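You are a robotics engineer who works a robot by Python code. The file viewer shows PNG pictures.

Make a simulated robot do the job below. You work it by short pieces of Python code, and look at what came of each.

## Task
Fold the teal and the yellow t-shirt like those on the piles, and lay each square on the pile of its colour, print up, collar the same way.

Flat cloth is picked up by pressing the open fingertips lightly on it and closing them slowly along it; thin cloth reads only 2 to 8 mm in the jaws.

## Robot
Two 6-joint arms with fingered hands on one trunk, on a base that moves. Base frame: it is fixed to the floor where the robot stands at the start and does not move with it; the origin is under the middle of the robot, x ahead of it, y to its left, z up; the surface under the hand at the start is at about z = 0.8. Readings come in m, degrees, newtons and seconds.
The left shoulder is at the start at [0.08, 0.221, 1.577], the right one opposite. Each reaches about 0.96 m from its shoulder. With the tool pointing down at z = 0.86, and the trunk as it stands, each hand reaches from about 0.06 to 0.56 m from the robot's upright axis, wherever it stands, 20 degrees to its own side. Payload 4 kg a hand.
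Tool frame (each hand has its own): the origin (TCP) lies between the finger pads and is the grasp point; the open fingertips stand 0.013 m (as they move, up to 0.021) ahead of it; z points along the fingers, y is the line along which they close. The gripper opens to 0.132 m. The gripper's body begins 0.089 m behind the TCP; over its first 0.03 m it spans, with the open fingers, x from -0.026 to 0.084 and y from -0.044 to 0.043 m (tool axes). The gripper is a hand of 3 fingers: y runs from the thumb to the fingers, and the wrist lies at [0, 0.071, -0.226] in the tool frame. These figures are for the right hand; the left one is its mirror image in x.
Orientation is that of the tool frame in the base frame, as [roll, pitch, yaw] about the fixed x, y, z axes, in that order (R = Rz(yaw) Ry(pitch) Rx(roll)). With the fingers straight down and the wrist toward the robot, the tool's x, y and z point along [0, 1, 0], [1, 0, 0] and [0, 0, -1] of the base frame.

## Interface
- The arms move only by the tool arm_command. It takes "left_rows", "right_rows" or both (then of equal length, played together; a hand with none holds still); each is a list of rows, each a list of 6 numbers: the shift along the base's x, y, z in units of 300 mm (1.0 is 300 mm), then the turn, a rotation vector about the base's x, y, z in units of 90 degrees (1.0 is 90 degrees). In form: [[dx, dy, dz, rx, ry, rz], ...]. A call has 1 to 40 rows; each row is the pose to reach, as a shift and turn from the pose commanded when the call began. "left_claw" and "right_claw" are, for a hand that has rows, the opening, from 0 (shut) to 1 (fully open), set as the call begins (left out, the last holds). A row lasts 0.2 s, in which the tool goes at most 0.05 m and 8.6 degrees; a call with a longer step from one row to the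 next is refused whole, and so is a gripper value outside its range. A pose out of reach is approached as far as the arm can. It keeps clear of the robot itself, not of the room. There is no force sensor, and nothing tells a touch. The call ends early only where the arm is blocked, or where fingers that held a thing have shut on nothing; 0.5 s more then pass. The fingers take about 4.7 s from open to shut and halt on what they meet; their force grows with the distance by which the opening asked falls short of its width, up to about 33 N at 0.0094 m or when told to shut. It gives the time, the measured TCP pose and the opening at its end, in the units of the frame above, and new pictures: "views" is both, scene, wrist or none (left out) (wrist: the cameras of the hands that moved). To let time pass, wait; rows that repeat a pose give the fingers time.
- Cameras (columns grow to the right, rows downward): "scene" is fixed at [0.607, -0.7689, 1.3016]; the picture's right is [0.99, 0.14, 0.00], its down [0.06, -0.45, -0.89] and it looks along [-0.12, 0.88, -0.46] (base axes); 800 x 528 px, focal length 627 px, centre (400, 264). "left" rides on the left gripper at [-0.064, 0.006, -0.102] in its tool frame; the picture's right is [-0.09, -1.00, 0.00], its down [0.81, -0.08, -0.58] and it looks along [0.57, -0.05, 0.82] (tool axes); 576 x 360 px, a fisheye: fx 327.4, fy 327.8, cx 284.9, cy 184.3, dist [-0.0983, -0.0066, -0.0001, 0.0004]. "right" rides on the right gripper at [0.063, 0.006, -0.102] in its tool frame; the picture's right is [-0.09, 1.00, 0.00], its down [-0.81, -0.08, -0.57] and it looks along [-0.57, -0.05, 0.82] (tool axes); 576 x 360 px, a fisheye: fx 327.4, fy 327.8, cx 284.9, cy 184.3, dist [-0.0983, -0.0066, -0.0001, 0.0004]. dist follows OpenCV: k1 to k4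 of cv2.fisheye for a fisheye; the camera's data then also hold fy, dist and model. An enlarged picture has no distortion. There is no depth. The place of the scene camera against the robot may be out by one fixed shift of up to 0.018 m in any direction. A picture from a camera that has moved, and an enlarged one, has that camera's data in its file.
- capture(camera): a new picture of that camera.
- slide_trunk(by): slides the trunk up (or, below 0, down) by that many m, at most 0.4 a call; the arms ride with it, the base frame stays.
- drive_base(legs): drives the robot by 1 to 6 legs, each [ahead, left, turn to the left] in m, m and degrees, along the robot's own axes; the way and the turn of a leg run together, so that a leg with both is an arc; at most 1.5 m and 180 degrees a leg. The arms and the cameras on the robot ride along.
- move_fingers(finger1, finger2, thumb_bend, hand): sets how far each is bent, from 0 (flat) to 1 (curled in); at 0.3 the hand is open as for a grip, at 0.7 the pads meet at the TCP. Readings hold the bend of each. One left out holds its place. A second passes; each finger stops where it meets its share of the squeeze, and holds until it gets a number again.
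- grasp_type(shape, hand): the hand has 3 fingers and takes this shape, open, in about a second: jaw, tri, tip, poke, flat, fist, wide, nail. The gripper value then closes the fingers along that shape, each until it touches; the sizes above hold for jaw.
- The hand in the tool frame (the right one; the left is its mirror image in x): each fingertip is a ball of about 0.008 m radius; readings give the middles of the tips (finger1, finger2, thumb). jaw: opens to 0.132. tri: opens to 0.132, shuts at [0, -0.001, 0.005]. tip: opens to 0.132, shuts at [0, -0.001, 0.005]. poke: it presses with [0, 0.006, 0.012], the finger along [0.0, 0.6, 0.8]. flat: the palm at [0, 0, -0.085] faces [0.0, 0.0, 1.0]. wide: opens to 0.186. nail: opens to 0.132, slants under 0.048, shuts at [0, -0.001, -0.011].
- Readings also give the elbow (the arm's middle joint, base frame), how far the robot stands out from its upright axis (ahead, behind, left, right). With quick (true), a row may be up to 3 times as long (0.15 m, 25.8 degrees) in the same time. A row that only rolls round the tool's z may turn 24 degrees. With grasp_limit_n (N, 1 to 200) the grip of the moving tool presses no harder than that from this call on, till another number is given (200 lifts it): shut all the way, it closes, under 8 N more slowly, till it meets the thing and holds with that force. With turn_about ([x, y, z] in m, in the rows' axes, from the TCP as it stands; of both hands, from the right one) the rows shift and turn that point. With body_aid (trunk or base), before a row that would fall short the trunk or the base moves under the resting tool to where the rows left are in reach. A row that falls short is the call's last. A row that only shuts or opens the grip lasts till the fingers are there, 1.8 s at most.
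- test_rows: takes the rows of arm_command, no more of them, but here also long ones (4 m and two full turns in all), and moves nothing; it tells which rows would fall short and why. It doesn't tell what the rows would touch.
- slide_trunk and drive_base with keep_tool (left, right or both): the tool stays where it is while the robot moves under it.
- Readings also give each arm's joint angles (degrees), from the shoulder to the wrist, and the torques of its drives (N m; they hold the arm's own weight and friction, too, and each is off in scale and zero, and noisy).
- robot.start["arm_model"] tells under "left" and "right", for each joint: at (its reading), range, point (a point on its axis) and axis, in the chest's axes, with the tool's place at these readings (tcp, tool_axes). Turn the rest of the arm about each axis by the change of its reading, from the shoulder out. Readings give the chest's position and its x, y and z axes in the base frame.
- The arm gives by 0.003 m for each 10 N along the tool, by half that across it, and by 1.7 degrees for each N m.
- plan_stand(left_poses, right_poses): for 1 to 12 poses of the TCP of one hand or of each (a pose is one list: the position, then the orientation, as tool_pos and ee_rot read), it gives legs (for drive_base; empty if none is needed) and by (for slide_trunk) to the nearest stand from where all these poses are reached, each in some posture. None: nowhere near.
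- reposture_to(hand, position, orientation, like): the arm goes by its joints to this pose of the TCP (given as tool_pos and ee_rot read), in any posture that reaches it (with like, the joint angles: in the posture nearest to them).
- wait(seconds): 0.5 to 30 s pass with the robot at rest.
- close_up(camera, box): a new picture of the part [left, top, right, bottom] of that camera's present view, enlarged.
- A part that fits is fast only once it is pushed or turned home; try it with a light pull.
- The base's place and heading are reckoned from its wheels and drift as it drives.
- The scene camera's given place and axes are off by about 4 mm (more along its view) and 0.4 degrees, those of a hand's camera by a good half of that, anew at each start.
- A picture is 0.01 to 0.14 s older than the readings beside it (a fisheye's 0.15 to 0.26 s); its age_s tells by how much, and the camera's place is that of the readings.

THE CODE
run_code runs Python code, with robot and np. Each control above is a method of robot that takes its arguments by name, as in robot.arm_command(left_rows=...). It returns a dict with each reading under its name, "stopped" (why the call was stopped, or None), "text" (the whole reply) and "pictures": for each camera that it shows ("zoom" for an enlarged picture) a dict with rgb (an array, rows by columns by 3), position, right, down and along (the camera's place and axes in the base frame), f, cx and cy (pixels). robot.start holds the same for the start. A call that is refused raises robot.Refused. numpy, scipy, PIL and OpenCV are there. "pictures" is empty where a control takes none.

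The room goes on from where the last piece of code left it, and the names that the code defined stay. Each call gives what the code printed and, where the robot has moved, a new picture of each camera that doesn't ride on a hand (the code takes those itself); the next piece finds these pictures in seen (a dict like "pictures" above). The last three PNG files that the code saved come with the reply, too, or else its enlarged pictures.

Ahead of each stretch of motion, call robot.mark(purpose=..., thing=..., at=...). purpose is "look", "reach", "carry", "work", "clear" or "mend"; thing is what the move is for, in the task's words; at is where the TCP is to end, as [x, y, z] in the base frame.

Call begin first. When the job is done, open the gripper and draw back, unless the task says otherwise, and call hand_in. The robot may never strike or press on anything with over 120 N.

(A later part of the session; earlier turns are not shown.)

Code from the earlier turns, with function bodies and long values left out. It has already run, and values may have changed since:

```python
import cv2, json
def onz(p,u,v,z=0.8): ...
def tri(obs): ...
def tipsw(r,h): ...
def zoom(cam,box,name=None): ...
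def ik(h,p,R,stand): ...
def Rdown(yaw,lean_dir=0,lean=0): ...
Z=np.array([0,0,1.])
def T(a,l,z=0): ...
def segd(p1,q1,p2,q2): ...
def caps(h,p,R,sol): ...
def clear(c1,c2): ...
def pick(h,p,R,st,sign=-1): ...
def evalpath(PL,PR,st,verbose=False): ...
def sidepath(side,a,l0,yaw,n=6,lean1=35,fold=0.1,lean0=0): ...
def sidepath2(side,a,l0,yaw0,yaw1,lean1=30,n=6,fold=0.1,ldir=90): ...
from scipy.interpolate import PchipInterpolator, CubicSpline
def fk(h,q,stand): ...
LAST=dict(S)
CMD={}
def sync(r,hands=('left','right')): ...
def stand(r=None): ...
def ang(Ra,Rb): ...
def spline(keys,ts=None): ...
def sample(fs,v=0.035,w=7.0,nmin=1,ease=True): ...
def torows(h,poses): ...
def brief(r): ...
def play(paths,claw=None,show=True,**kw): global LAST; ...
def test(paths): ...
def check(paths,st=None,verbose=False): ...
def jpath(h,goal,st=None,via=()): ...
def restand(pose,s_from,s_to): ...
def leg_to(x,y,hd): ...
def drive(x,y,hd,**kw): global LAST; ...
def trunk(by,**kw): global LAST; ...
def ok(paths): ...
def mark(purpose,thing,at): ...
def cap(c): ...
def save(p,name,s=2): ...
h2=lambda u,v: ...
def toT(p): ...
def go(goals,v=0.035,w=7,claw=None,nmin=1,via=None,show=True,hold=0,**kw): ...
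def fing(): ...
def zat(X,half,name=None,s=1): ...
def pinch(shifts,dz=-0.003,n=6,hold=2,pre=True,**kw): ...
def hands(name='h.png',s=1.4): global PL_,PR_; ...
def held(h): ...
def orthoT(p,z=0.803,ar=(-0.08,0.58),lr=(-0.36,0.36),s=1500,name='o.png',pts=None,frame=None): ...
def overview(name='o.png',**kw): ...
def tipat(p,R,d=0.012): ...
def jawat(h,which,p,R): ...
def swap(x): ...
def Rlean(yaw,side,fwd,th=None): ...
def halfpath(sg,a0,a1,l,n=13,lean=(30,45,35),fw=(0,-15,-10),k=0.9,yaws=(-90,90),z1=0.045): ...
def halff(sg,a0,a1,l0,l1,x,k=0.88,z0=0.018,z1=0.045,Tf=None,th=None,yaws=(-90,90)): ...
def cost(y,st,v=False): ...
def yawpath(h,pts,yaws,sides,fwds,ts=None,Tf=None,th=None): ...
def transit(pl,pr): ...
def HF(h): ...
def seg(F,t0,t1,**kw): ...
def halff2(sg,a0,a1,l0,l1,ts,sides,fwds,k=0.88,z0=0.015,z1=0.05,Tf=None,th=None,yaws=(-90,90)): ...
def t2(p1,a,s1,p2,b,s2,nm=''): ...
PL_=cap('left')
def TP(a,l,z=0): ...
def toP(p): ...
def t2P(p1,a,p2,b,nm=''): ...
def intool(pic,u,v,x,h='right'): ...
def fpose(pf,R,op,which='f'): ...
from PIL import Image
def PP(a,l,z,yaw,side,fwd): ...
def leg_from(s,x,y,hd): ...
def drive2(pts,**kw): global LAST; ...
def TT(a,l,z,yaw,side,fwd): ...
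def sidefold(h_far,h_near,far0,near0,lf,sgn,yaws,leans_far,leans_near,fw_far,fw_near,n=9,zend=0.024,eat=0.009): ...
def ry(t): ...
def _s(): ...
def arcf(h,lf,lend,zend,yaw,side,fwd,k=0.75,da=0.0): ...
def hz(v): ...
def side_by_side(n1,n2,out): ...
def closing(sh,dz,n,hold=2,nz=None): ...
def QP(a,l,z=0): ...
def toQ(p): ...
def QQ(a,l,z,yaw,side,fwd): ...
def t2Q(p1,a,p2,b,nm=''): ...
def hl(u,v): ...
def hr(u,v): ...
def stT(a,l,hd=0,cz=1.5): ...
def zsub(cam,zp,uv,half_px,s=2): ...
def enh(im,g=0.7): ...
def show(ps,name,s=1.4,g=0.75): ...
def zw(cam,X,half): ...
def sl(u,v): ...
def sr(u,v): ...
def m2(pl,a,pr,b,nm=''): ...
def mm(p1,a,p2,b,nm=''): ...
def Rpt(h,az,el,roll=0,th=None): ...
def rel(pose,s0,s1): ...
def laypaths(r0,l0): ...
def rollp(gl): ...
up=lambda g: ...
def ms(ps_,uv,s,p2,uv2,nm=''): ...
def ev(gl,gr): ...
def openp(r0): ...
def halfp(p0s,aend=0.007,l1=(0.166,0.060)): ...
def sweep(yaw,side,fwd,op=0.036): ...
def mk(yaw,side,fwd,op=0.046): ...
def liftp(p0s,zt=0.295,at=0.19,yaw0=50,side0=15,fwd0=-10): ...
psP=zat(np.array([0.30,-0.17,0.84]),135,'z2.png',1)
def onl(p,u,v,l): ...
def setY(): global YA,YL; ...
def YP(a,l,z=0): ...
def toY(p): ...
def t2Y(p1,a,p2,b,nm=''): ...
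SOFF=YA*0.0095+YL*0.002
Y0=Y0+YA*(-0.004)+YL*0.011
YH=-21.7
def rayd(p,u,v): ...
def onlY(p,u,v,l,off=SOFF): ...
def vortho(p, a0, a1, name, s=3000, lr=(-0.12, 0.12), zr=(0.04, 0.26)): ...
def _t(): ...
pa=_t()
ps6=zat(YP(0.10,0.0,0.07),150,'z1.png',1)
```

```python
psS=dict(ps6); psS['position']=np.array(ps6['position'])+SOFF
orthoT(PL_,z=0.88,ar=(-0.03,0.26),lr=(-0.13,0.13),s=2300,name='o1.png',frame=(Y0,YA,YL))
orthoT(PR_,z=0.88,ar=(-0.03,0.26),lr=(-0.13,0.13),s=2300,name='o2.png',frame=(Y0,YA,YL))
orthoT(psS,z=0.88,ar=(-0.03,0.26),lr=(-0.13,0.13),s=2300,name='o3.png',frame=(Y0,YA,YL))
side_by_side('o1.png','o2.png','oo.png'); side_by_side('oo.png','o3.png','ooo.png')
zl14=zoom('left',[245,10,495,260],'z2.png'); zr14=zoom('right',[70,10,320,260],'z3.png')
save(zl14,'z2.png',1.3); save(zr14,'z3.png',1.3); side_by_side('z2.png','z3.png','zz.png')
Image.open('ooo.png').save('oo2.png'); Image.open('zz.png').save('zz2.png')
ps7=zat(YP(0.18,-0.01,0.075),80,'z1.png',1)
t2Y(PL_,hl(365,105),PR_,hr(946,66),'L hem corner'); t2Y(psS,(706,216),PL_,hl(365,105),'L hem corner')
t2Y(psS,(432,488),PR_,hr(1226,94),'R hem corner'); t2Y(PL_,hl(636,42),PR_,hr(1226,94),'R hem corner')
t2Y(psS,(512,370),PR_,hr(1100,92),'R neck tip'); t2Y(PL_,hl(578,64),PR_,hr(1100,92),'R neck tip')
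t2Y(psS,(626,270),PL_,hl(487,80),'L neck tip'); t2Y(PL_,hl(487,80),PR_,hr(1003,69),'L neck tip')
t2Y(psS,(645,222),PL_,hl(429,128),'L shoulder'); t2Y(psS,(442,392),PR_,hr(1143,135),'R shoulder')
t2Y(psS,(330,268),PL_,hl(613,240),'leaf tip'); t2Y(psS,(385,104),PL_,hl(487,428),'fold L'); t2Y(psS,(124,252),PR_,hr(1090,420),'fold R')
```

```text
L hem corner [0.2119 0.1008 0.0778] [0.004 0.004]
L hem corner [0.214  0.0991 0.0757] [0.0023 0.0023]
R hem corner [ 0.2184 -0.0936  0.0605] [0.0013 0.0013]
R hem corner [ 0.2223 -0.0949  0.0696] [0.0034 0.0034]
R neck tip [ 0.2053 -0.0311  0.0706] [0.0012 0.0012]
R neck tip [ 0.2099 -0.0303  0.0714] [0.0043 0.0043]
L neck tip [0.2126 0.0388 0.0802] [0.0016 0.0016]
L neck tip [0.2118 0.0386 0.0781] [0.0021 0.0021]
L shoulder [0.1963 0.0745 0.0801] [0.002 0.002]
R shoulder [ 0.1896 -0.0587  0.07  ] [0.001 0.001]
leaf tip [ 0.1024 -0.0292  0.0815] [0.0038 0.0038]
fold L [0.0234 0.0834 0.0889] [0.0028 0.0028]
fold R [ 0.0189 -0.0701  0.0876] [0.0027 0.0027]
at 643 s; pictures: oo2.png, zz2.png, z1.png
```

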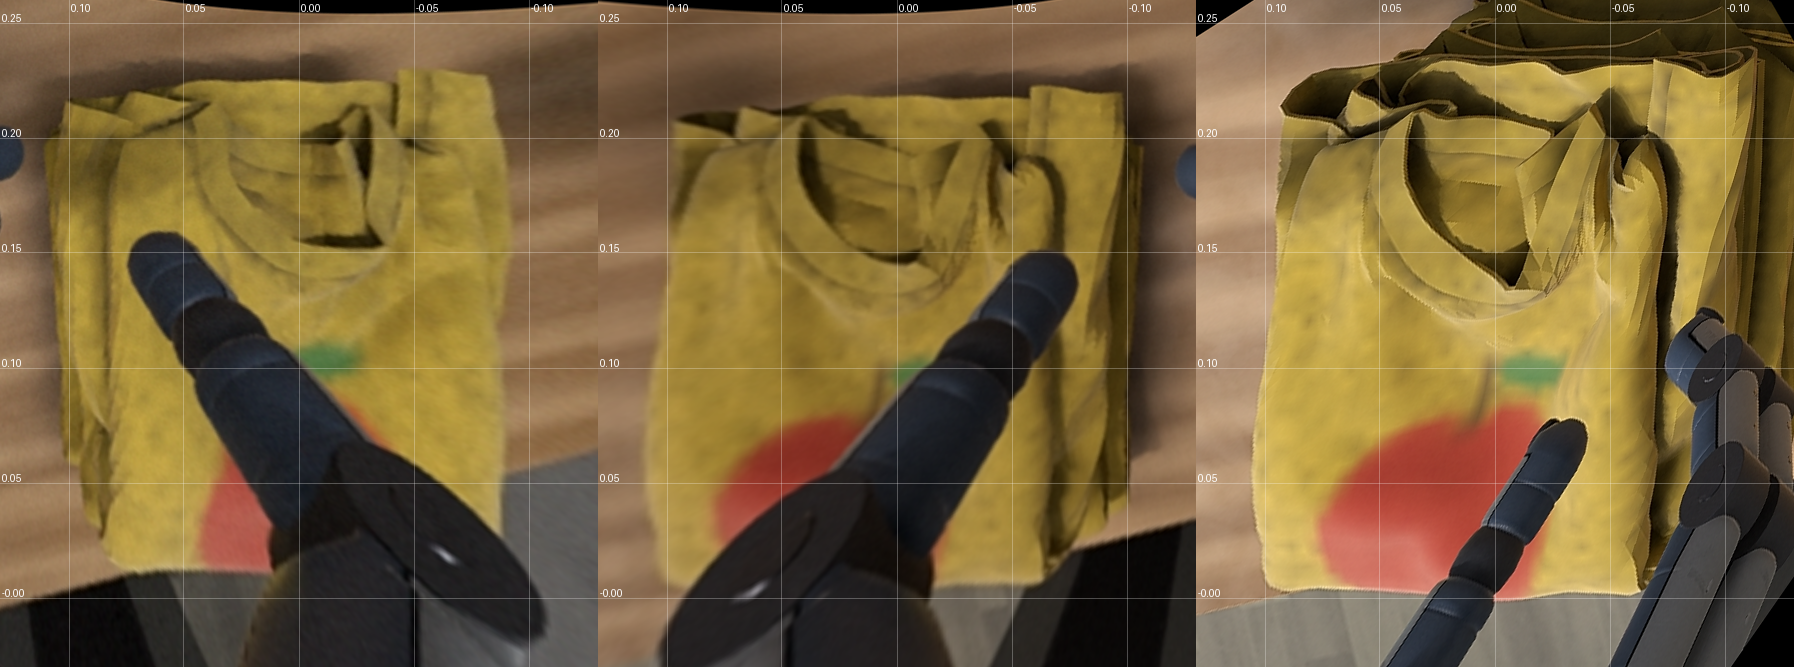

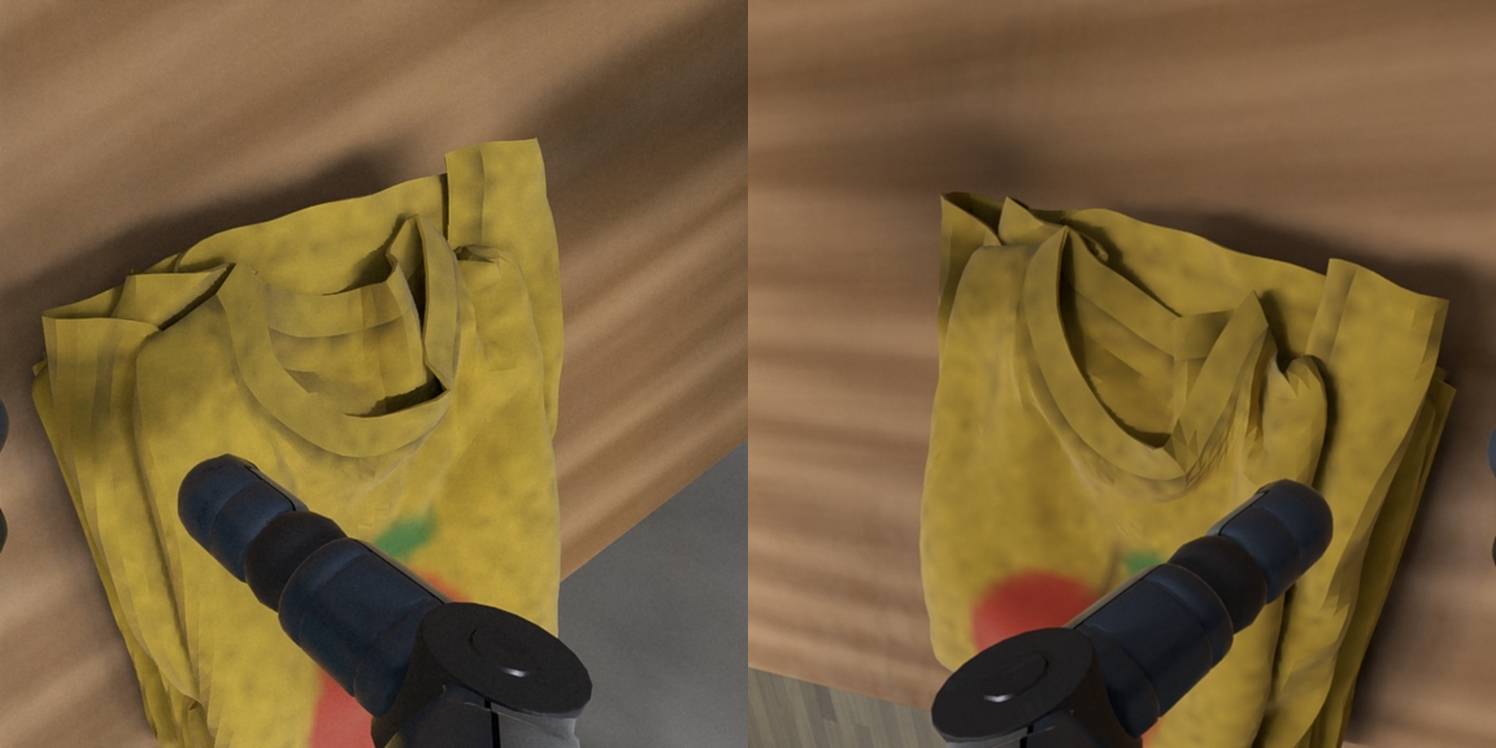

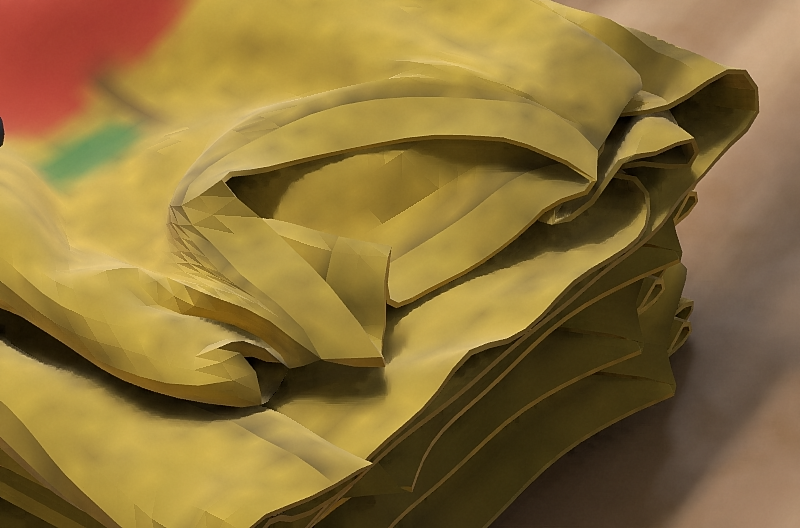

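```python
RL=Rlean(85,25,-5,th=YH); RR=Rlean(-85,-25,-5,th=YH)
gl=fpose(YP(0.172,0.060,0.088),RL,0.006); gr=fpose(YP(0.168,-0.043,0.083),RR,0.006)
print(evalpath([gl],[gr],stand()))
fs={'left':spline([CMD['left'],(gl[0]+Z*0.03+YL*0.008,RL),gl],[0,0.7,1]),'right':spline([CMD['right'],(gr[0]+Z*0.032-YL*0.006,RR),gr],[0,0.7,1])}
pa=sample(fs,0.02,6); print(len(pa['left']),check(pa)); assert ok(pa)
mark('work','yellow t-shirt: smooth the shoulders',gr[0]-YL*0.028)
play(pa,claw={'left':0.006,'right':0.006})
print([np.round(toY(x),4).tolist() for h in ('left','right') for x in tipsw(LAST,h)])
hands(); ps7=zat(YP(0.15,-0.01,0.075),110,'z1.png',1)
```

```text
(np.float64(32.9), np.float64(0.018), 0)
8 (np.float64(23.7), np.float64(0.018), np.float64(4.6))
t 644.8 stopped None base [-0.0894, -0.0007, -22.6] chest z 1.57
  left [0.3931, -0.1437, 0.8975] [-155.4, 6.8, 154.8] w 0.0057 err mm [-0.9, -0.8, 0.4] 0.1 q [-1.1, 7.6, 0.0, 66.4, 66.0, -81.8, 68.5]
  right [0.3568, -0.2243, 0.8926] [-155.6, -6.8, -18.3] w 0.0068 err mm [-1.2, -1.8, 0.5] 0.3 q [-4.0, 8.4, 0.0, 64.6, 66.3, -80.2, 68.1]
[[0.1828, 0.0579, 0.0899], [0.1596, 0.0595, 0.0873], [0.1695, 0.0385, 0.0985], [0.1793, -0.0444, 0.0852], [0.1558, -0.045, 0.0827], [0.1649, -0.0251, 0.094]]
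at 645 s; pictures: scene, h.png, z1.png
```

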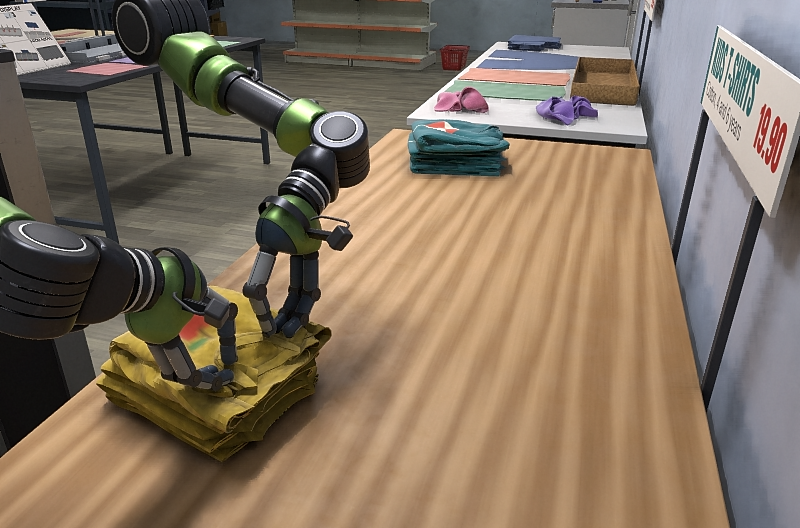

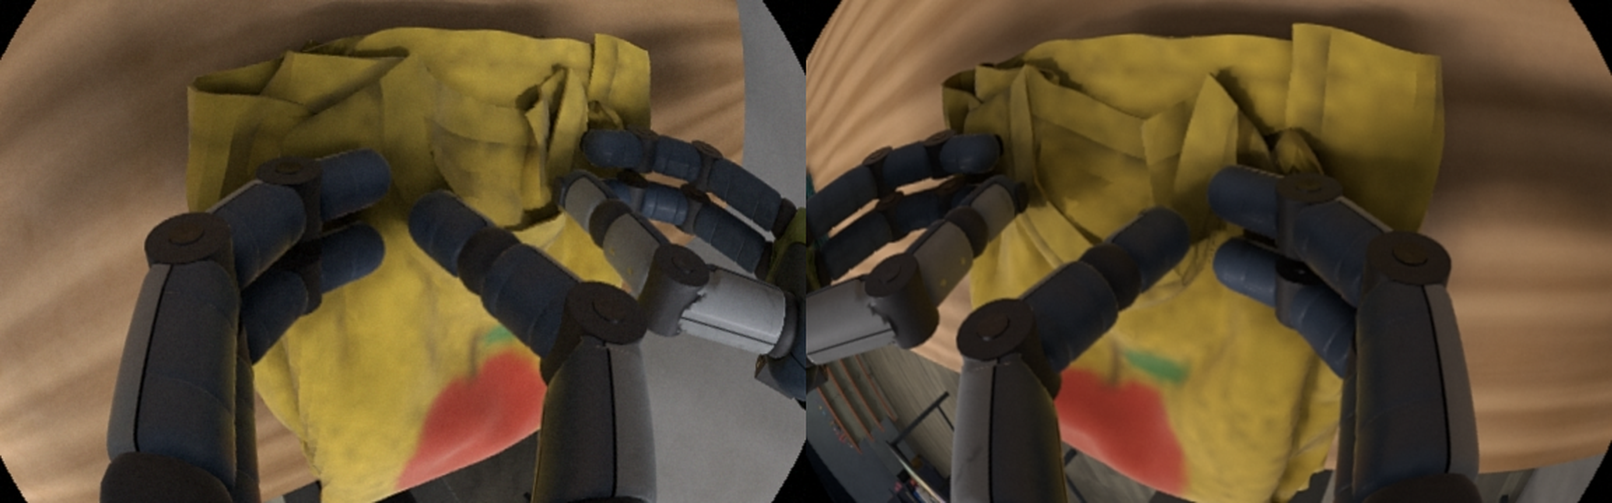

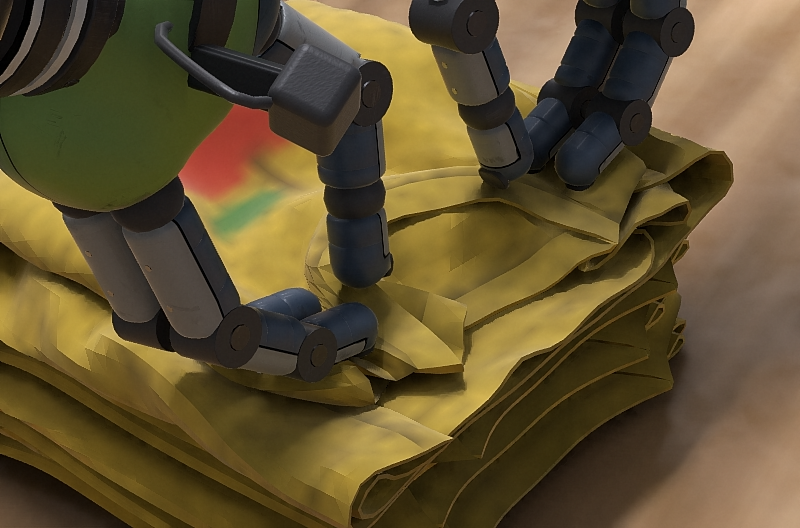

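```python
def _t():
    pa={'left':[],'right':[]}
    for w,pz in ((0,1),(0.12,1),(0.35,1),(0.6,1),(0.82,1),(0.95,1),(1,1)):
        pa['left'].append(fpose(YP(0.172+0.003*w,0.060+0.009*w,0.088-0.005*pz-0.001*w),RL,0.006))
        pa['right'].append(fpose(YP(0.168+0.006*w,-0.043-0.028*w,0.083-0.007*pz-0.002*w),Rlean(-85,-25+6*w,-5,th=YH),0.006))
    return pa
pa=_t(); print(check(pa)); assert ok(pa)
play(pa)
print([np.round(toY(x),4).tolist() for h in ('left','right') for x in tipsw(LAST,h)])
hands(); ps7=zat(YP(0.15,-0.01,0.075),110,'z1.png',1)
```

```text
(np.float64(33.2), np.float64(0.018), np.float64(1.8))
t 646.8 stopped None base [-0.0894, -0.0007, -22.6] chest z 1.5701
  left [0.3991, -0.1361, 0.8916] [-155.4, 6.8, 154.8] w 0.0053 err mm [-1.1, -0.5, 0.5] 0.1 q [0.2, 8.7, 0.0, 64.0, 65.9, -82.3, 66.7]
  right [0.3528, -0.25, 0.8848] [-161.3, -6.5, -17.9] w 0.0065 err mm [-0.8, -0.1, 2.6] 0.2 q [-2.8, 8.9, 0.0, 65.2, 60.4, -80.0, 69.6]
[[0.1856, 0.0672, 0.084], [0.1617, 0.0684, 0.0809], [0.1722, 0.0477, 0.0926], [0.1851, -0.0706, 0.0782], [0.1612, -0.069, 0.0775], [0.1708, -0.0504, 0.0849]]
at 647 s; pictures: scene, h.png, z1.png
```

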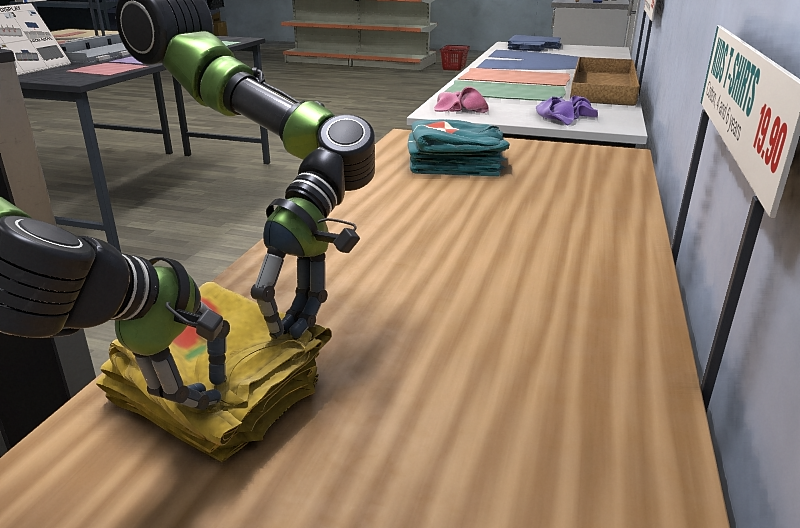

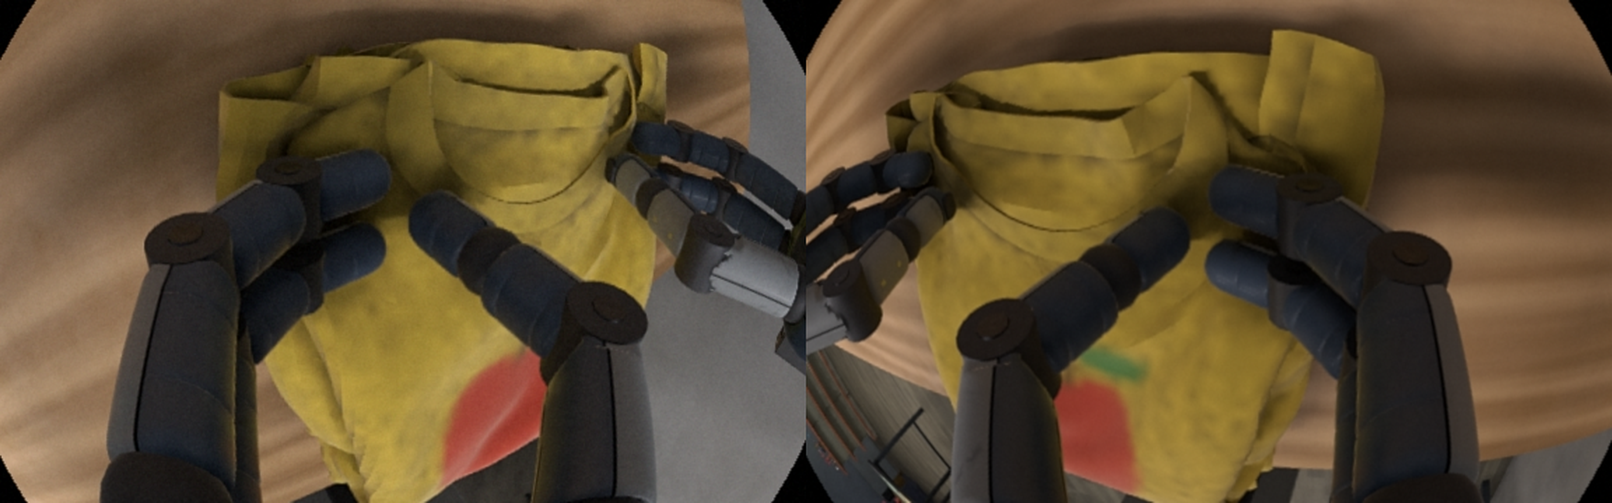

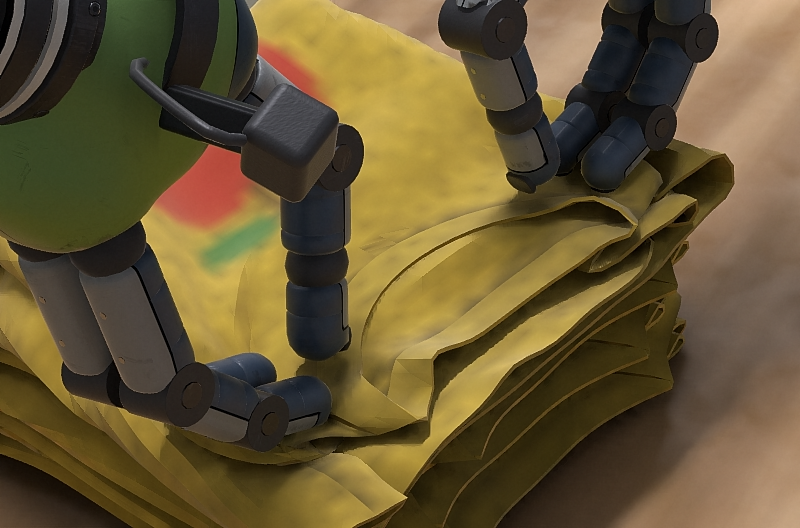

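```python
def _t():
    fs={}
    for h,s,sd in (('left',1,25),('right',-1,19)):
        p,R=CMD[h]
        fs[h]=yawpath(h,[p,p+Z*0.03+s*YL*0.006,YP(0.15,s*0.115,0.185),YP(0.085,s*0.15,0.245)],s*np.array([85,85,80,70]),s*np.array([sd,sd,20,16]),[-5,-5,-12,-20],ts=[0,0.18,0.6,1],th=YH)
    return sample(fs,0.022,6)
pa=_t(); print(len(pa['left']),check(pa)); assert ok(pa)
mark('clear','yellow t-shirt',pa['right'][-1][0])
pa={h:[(CMD[h][0]+Z*0.004,CMD[h][1])]+pa[h] for h in pa}
play(pa,claw={'left':0.08,'right':0.08})
hands(); ps6=zat(YP(0.10,0.0,0.06),150,'z1.png',1)
```

```text
11 (np.float64(14.1), np.float64(0.057), np.float64(5.8))
t 650.4 stopped None base [-0.0894, -0.0007, -22.6] chest z 1.57
  left [0.3503, -0.0213, 1.0456] [-171.2, 24.4, 140.2] w 0.0813 err mm [-0.6, -0.9, 0.6] 0.2 q [11.3, -14.1, 0.0, 117.5, 54.9, -104.8, 64.7]
  right [0.2386, -0.3013, 1.0456] [-171.2, -24.2, -3.7] w 0.0806 err mm [-1.3, -2.2, 0.6] 0.1 q [10.9, -12.9, 0.0, 116.5, 54.9, -106.0, 64.3]
at 650 s; pictures: scene, h.png, z1.png
```

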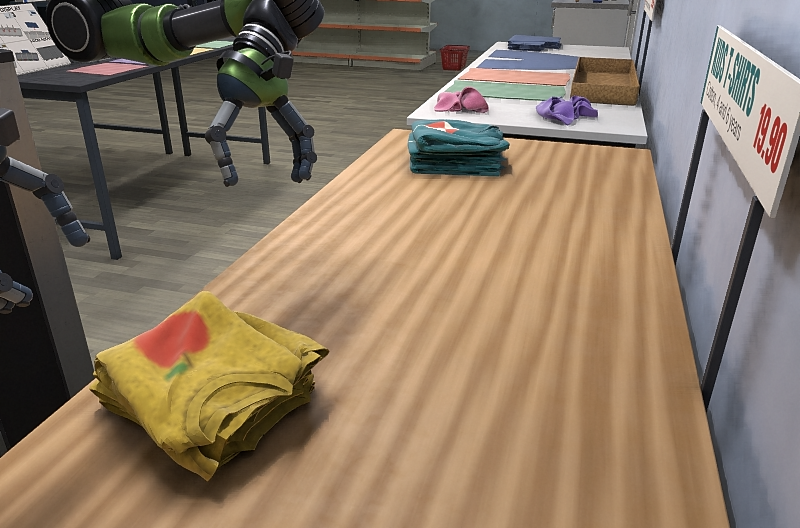

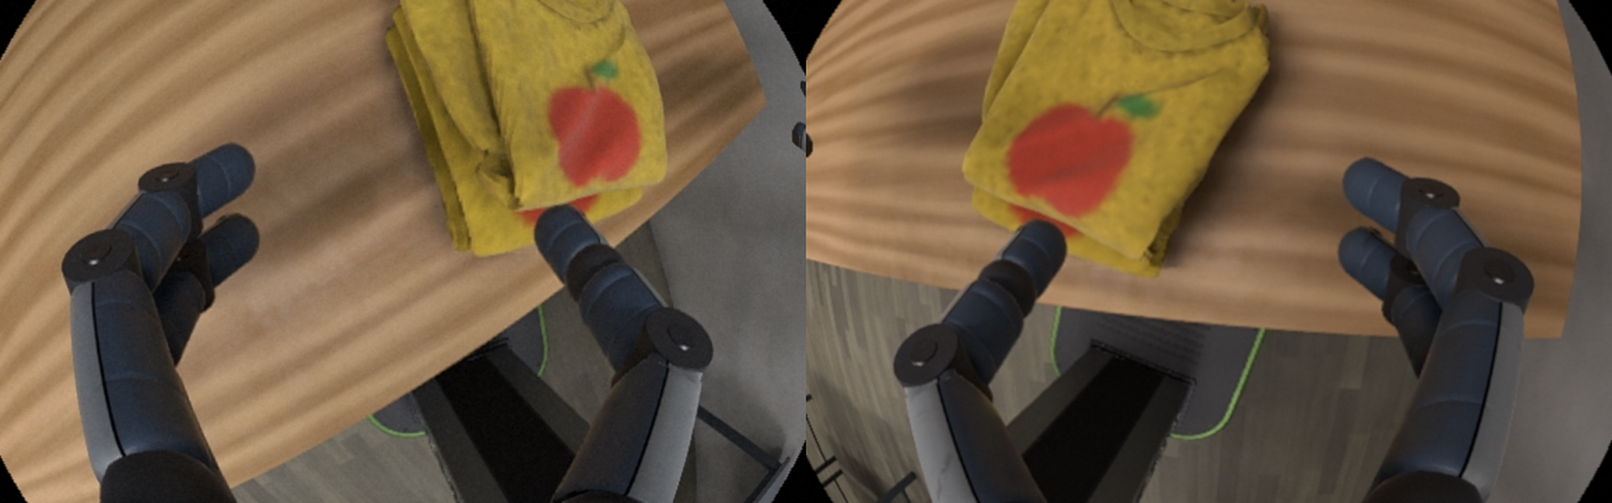

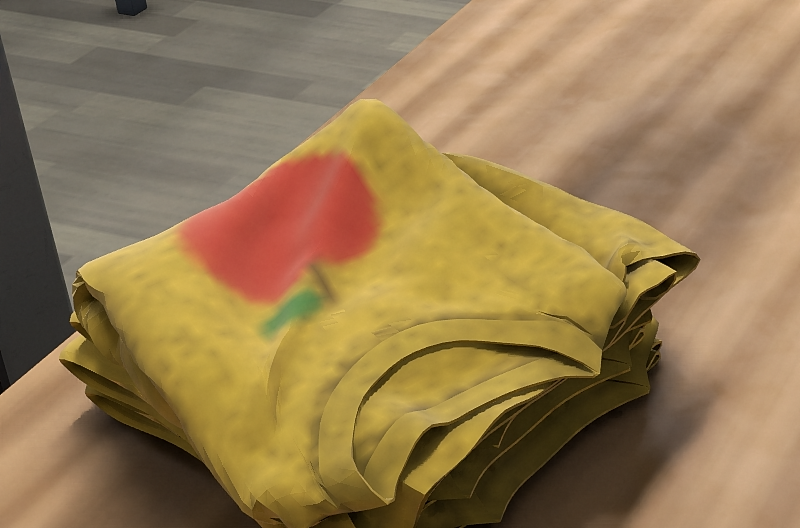

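```python
ps6=zat(YP(0.11,-0.01,0.04),165,'z1.png',1)
psS=dict(ps6); psS['position']=np.array(ps6['position'])+SOFF
orthoT(PL_,z=0.88,ar=(-0.04,0.26),lr=(-0.16,0.14),s=2000,name='o1.png',frame=(Y0,YA,YL))
orthoT(PR_,z=0.88,ar=(-0.04,0.26),lr=(-0.16,0.14),s=2000,name='o2.png',frame=(Y0,YA,YL))
orthoT(psS,z=0.875,ar=(-0.04,0.26),lr=(-0.16,0.14),s=2000,name='o3.png',frame=(Y0,YA,YL))
side_by_side('o1.png','o2.png','oo.png'); side_by_side('oo.png','o3.png','ooo.png')
zl14=zoom('left',[265,0,485,200],'z2.png'); zr14=zoom('right',[105,0,340,205],'z3.png')
save(zl14,'z2.png',1.3); save(zr14,'z3.png',1.3); side_by_side('z2.png','z3.png','zz.png')
Image.open('ooo.png').save('oo2.png'); Image.open('zz.png').save('zz2.png'); save(ps6,'z12.png',1.6)
```

```text
at 650 s; pictures: oo2.png, zz2.png, z12.png
```

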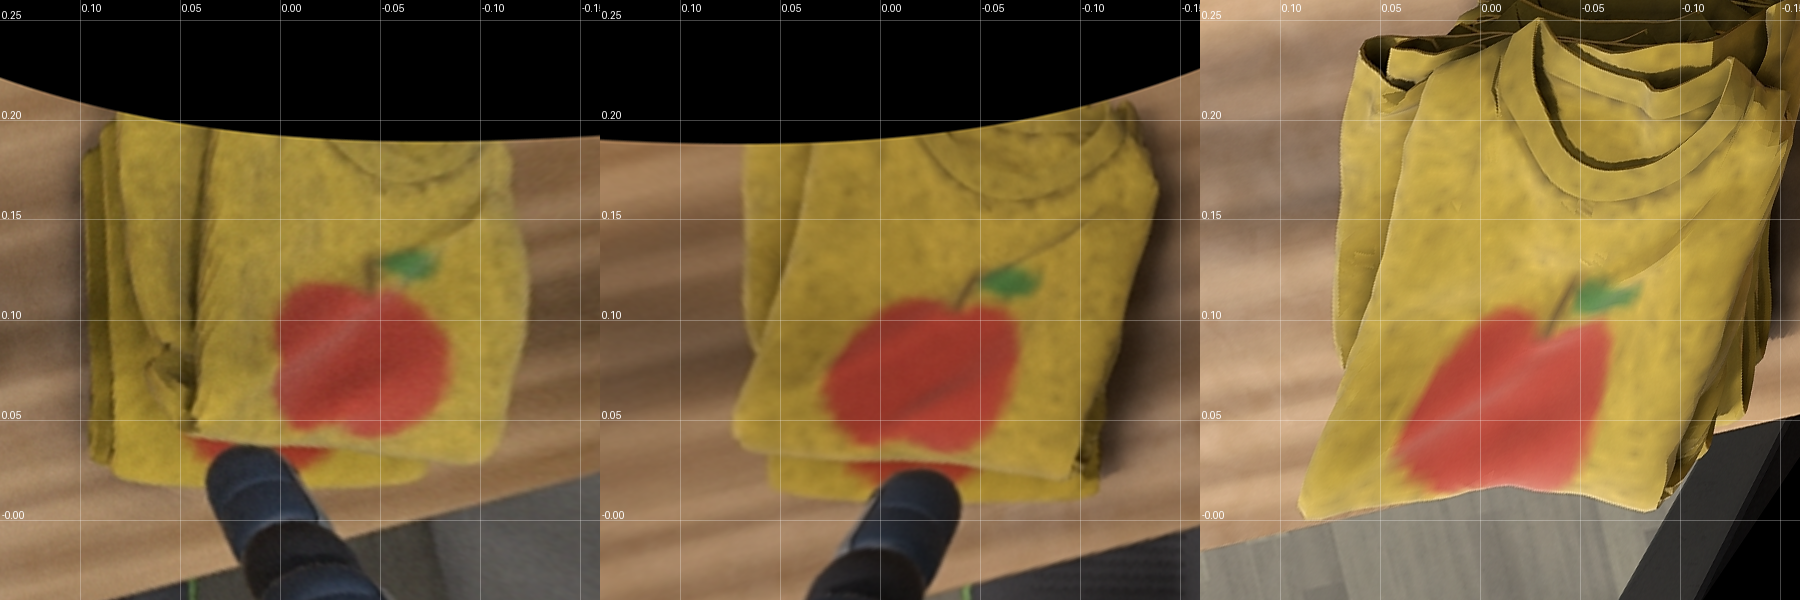

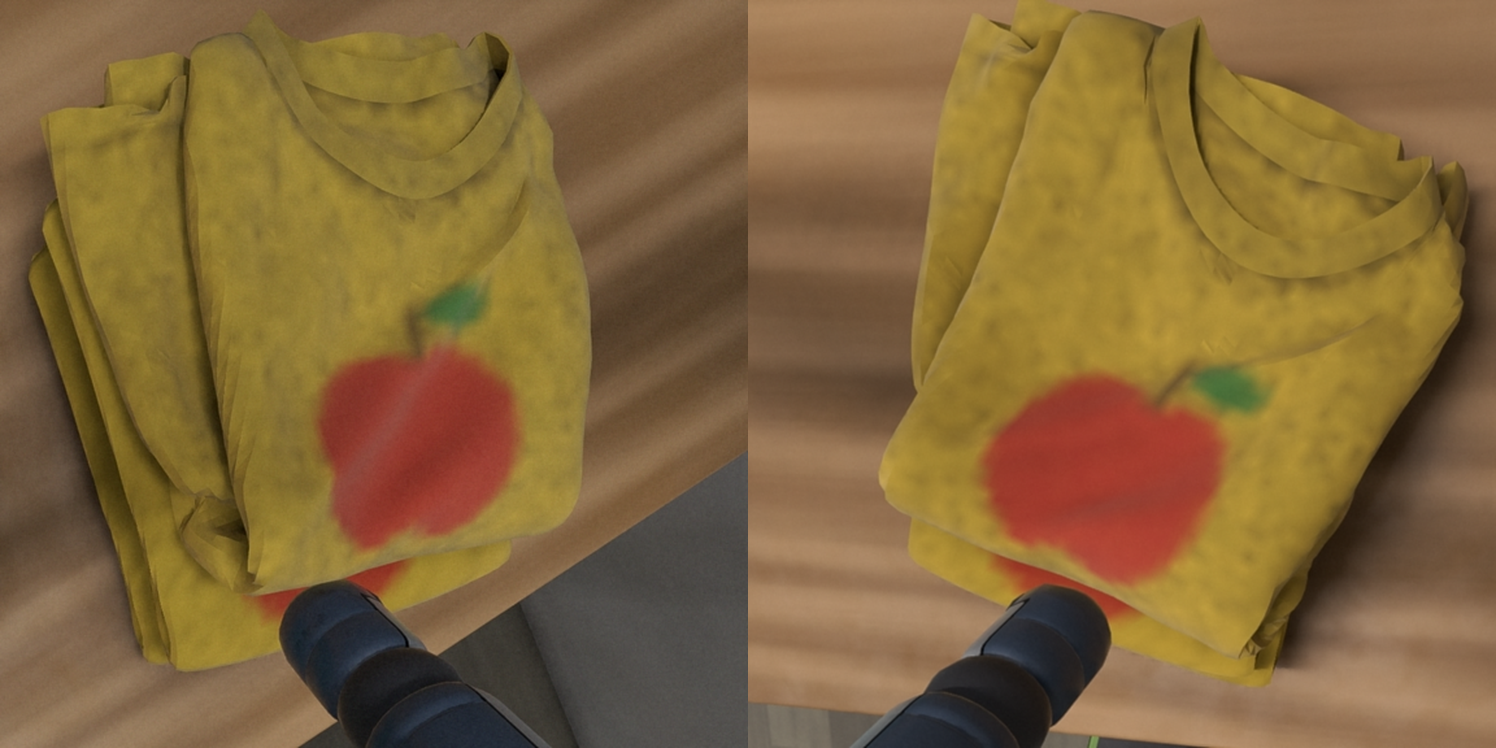

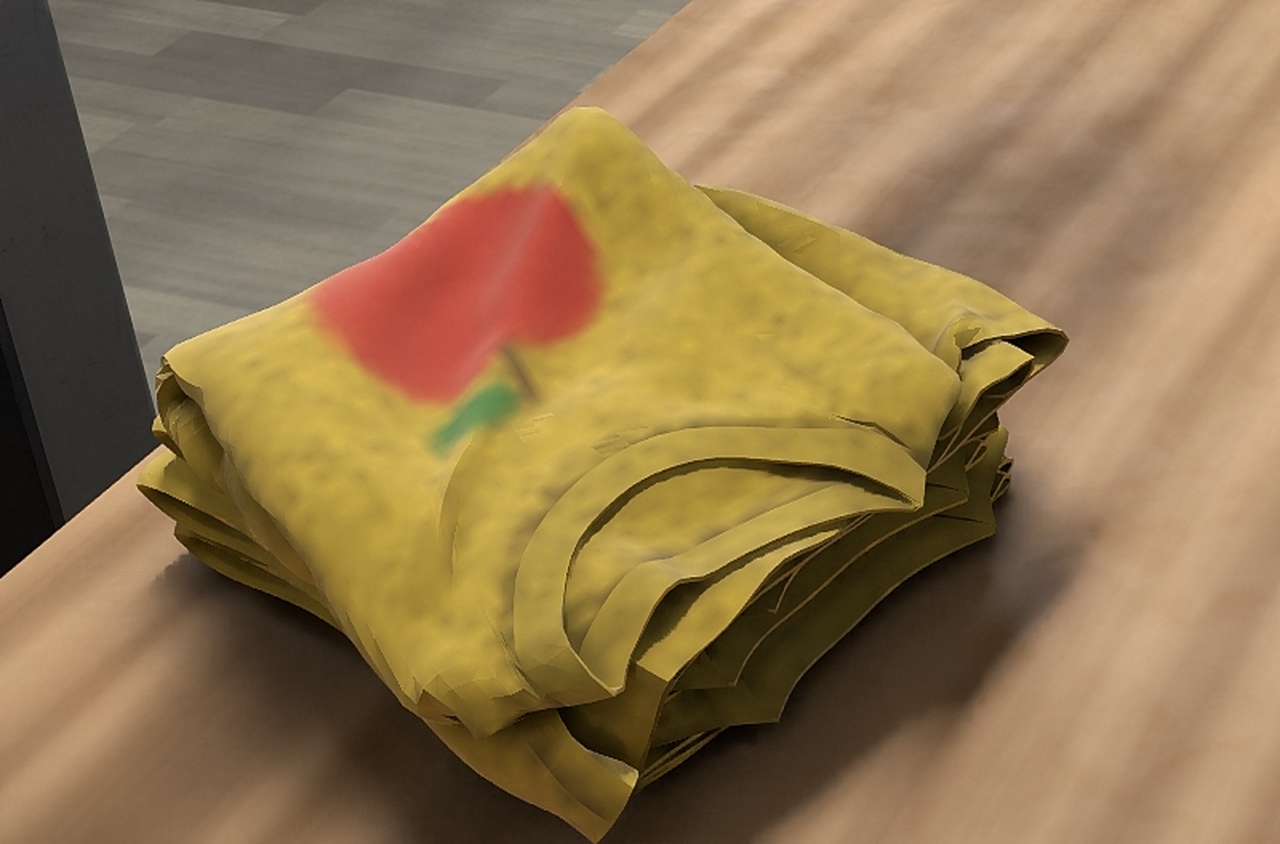

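```python
a0=ps6['rgb'].astype(float)
r=robot.wait(seconds=2)
ps8=zat(YP(0.11,-0.01,0.04),165,'z1.png',1)
g0=cv2.cvtColor(ps6['rgb'],cv2.COLOR_RGB2GRAY); g1=cv2.cvtColor(ps8['rgb'],cv2.COLOR_RGB2GRAY)
pts=np.float32([[320,222],[280,270],[575,315],[380,430],[665,212],[375,520],[88,300],[487,450],[366,68]]).reshape(-1,1,2)
q,stt,er=cv2.calcOpticalFlowPyrLK(g0,g1,pts,None,winSize=(31,31)); print(np.round((q-pts).reshape(-1,2),2).tolist())
# the pile's lower shirts before and now
for nm,u0,u1,z in (('2nd fold R',(64,311),(137/1.6,484/1.6),0.835),('bottom neck R',(556,477),(779/1.6,722/1.6),0.817),('bottom neck L',(709,338),(994/1.6,535/1.6),0.817)):
    print(nm,np.round(toY(onz(psP,*u0,z)+SOFF),4),np.round(toY(onz(ps6,*u1,z)+SOFF),4))
hands()
zl14=zoom('left',[265,0,485,200],'z2.png'); zr14=zoom('right',[105,0,340,205],'z3.png')
psS=dict(ps8); psS['position']=np.array(ps8['position'])+SOFF
def zL(u,v): return (u/1.3,v/1.3)
def zR(u,v): return ((u-748)/1.3,v/1.3)
def zS(u,v): return (u/1.6,v/1.6)
M={}
for nm,l_,r_,s_ in (('L neck',(260,9),(1199,16),(924,505)),('R neck',(487,32),(1430,156),(616,695)),('L hem',(45,113),(974,13),(1066,335)),('L shoulder',(192,48),(1075,18),(960,380)),('stem base',(420,358),(1156,404),(505,345)),('fold L',(252,590),(885,485),(590,108)),('fold R',(575,515),(1245,655),(165,355)),('R shoulder',(553,132),(1465,300),(485,735)),('R hem',None,(1462,165),(598,842))):
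    obs=[(zr14,*zR(*r_)),(psS,*zS(*s_))]+([(zl14,*zL(*l_))] if l_ else [])
    X,e=tri(obs); M[nm]=toY(X); print(nm,np.round(toY(X),3),e)
```

```text
[[0.019999999552965164, -0.009999999776482582], [-0.0, 0.009999999776482582], [0.0, 0.009999999776482582], [0.009999999776482582, 0.009999999776482582], [0.0, -0.0], [0.0, 0.019999999552965164], [0.0, -0.0], [0.009999999776482582, 0.0], [-0.009999999776482582, 0.009999999776482582]]
2nd fold R [ 0.0003 -0.0935  0.035 ] [ 0.0015 -0.1038  0.035 ]
bottom neck R [ 0.2249 -0.0531  0.017 ] [ 0.2276 -0.0695  0.017 ]
bottom neck L [0.2255 0.0425 0.017 ] [0.2309 0.0261 0.017 ]
L neck [ 0.244 -0.016  0.064] [0.0037 0.0022 0.005 ]
R neck [ 0.22  -0.112  0.06 ] [0.0039 0.0037 0.0054]
L hem [0.228 0.073 0.064] [0.0043 0.0012 0.0048]
L shoulder [0.229 0.021 0.08 ] [0.0049 0.0021 0.006 ]
stem base [ 0.108 -0.042  0.087] [0.0028 0.0018 0.0041]
fold L [0.048 0.053 0.103] [0.0018 0.0017 0.0013]
fold R [ 0.029 -0.1    0.09 ] [0.0032 0.0009 0.004 ]
R shoulder [ 0.183 -0.138  0.051] [0.0076 0.0066 0.0063]
R hem [ 0.225 -0.125  0.026] [0.008 0.008]
at 652 s; pictures: scene, h.png, z2.png, z3.png
```

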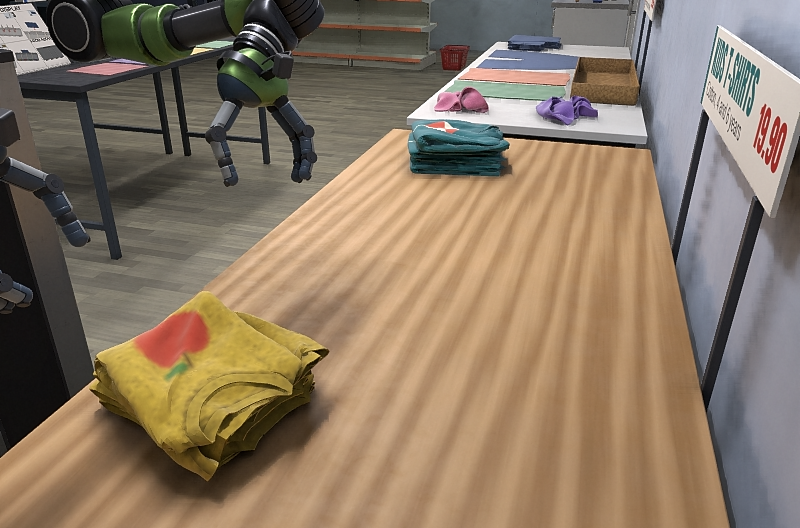

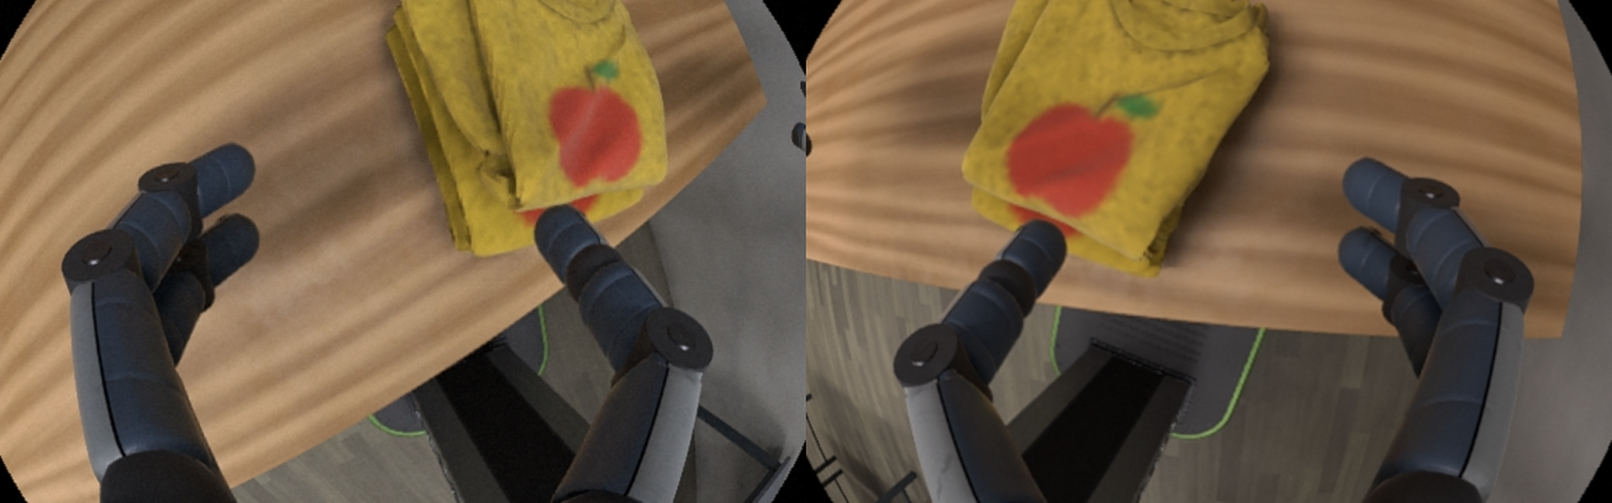

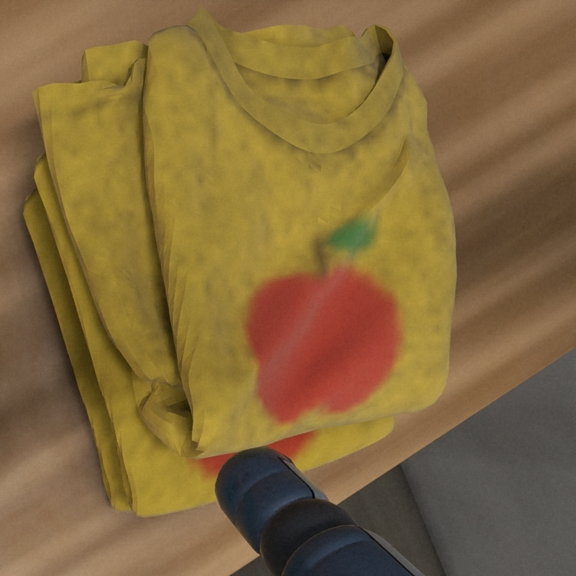

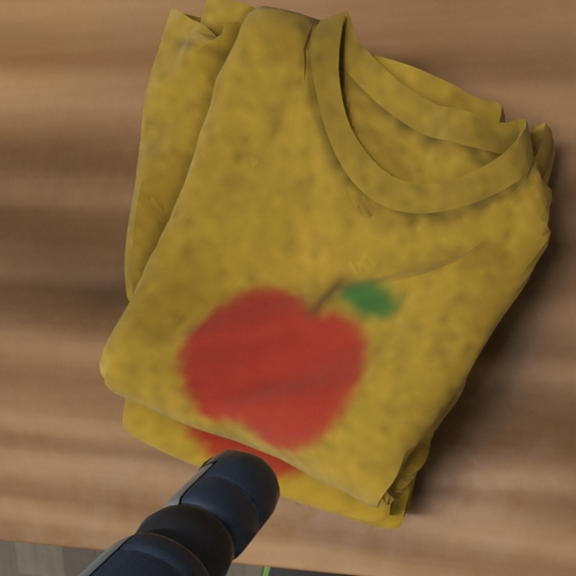

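```python
Wold={k:YP(*v) for k,v in M.items()}
Y0old,YHold=Y0.copy(),YH
Y0=YP(0.002,-0.0103); YH=YH-1.7; setY()
for k,v in Wold.items(): print(k,np.round(toY(v),3))
RL=Rlean(78,10,-6,th=YH)
gl=fpose(YP(0.192,0.061,0.082),RL,0.028)
print(np.round(toY(gl[0]),3),[np.round(toY(gl[0]+RL@x),3).tolist() for x in ([-0.012,0.022,0.005],[0.012,0.022,0.005],[0,-0.023,0.004])])
fl=spline([CMD['left'],(gl[0]+Z*0.075+YL*0.02-YA*0.02,Rlean(77,12,-10,th=YH)),(gl[0]+Z*0.028,RL)],[0,0.65,1])
pa=sample({'left':fl},0.02,6); n=len(pa['left']); print(n,evalpath(pa['left']+[gl],[CMD['right']]*(n+1),stand())); assert ok(pa)
mark('mend','yellow t-shirt: its skewed top half, by the left shoulder',gl[0])
play(pa,claw={'left':0.028})
hands(); ps7=zat(YP(0.17,0.03,0.08),90,'z1.png',1)
```

```text
L neck [0.242 0.002 0.064]
R neck [ 0.221 -0.095  0.06 ]
L hem [0.224 0.09  0.064]
L shoulder [0.226 0.038 0.08 ]
stem base [ 0.107 -0.029  0.087]
fold L [0.044 0.064 0.103]
fold R [ 0.029 -0.088  0.09 ]
R shoulder [ 0.185 -0.122  0.051]
R hem [ 0.226 -0.108  0.026]
[0.187 0.041 0.09 ] [[0.204, 0.059, 0.084], [0.18, 0.063, 0.08], [0.182, 0.018, 0.09]]
12 (np.float64(14.7), np.float64(0.128), np.float64(6.7))
t 655.3 stopped None base [-0.0894, -0.0007, -22.6] chest z 1.57
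  left [0.4007, -0.1766, 0.9185] [-171.5, 7.8, 145.2] w 0.0281 err mm [-1.3, -1.1, 0.3] 0.1 q [-11.3, 10.6, 0.0, 72.5, 49.5, -81.1, 78.1]
  right [0.2383, -0.3013, 1.0454] [-171.2, -24.1, -3.7] w 0.0806 err mm [-1.6, -2.2, 0.4] 0.1 q [10.9, -13.0, 0.0, 116.6, 54.9, -106.1, 64.3]
at 655 s; pictures: scene, h.png, z1.png
```

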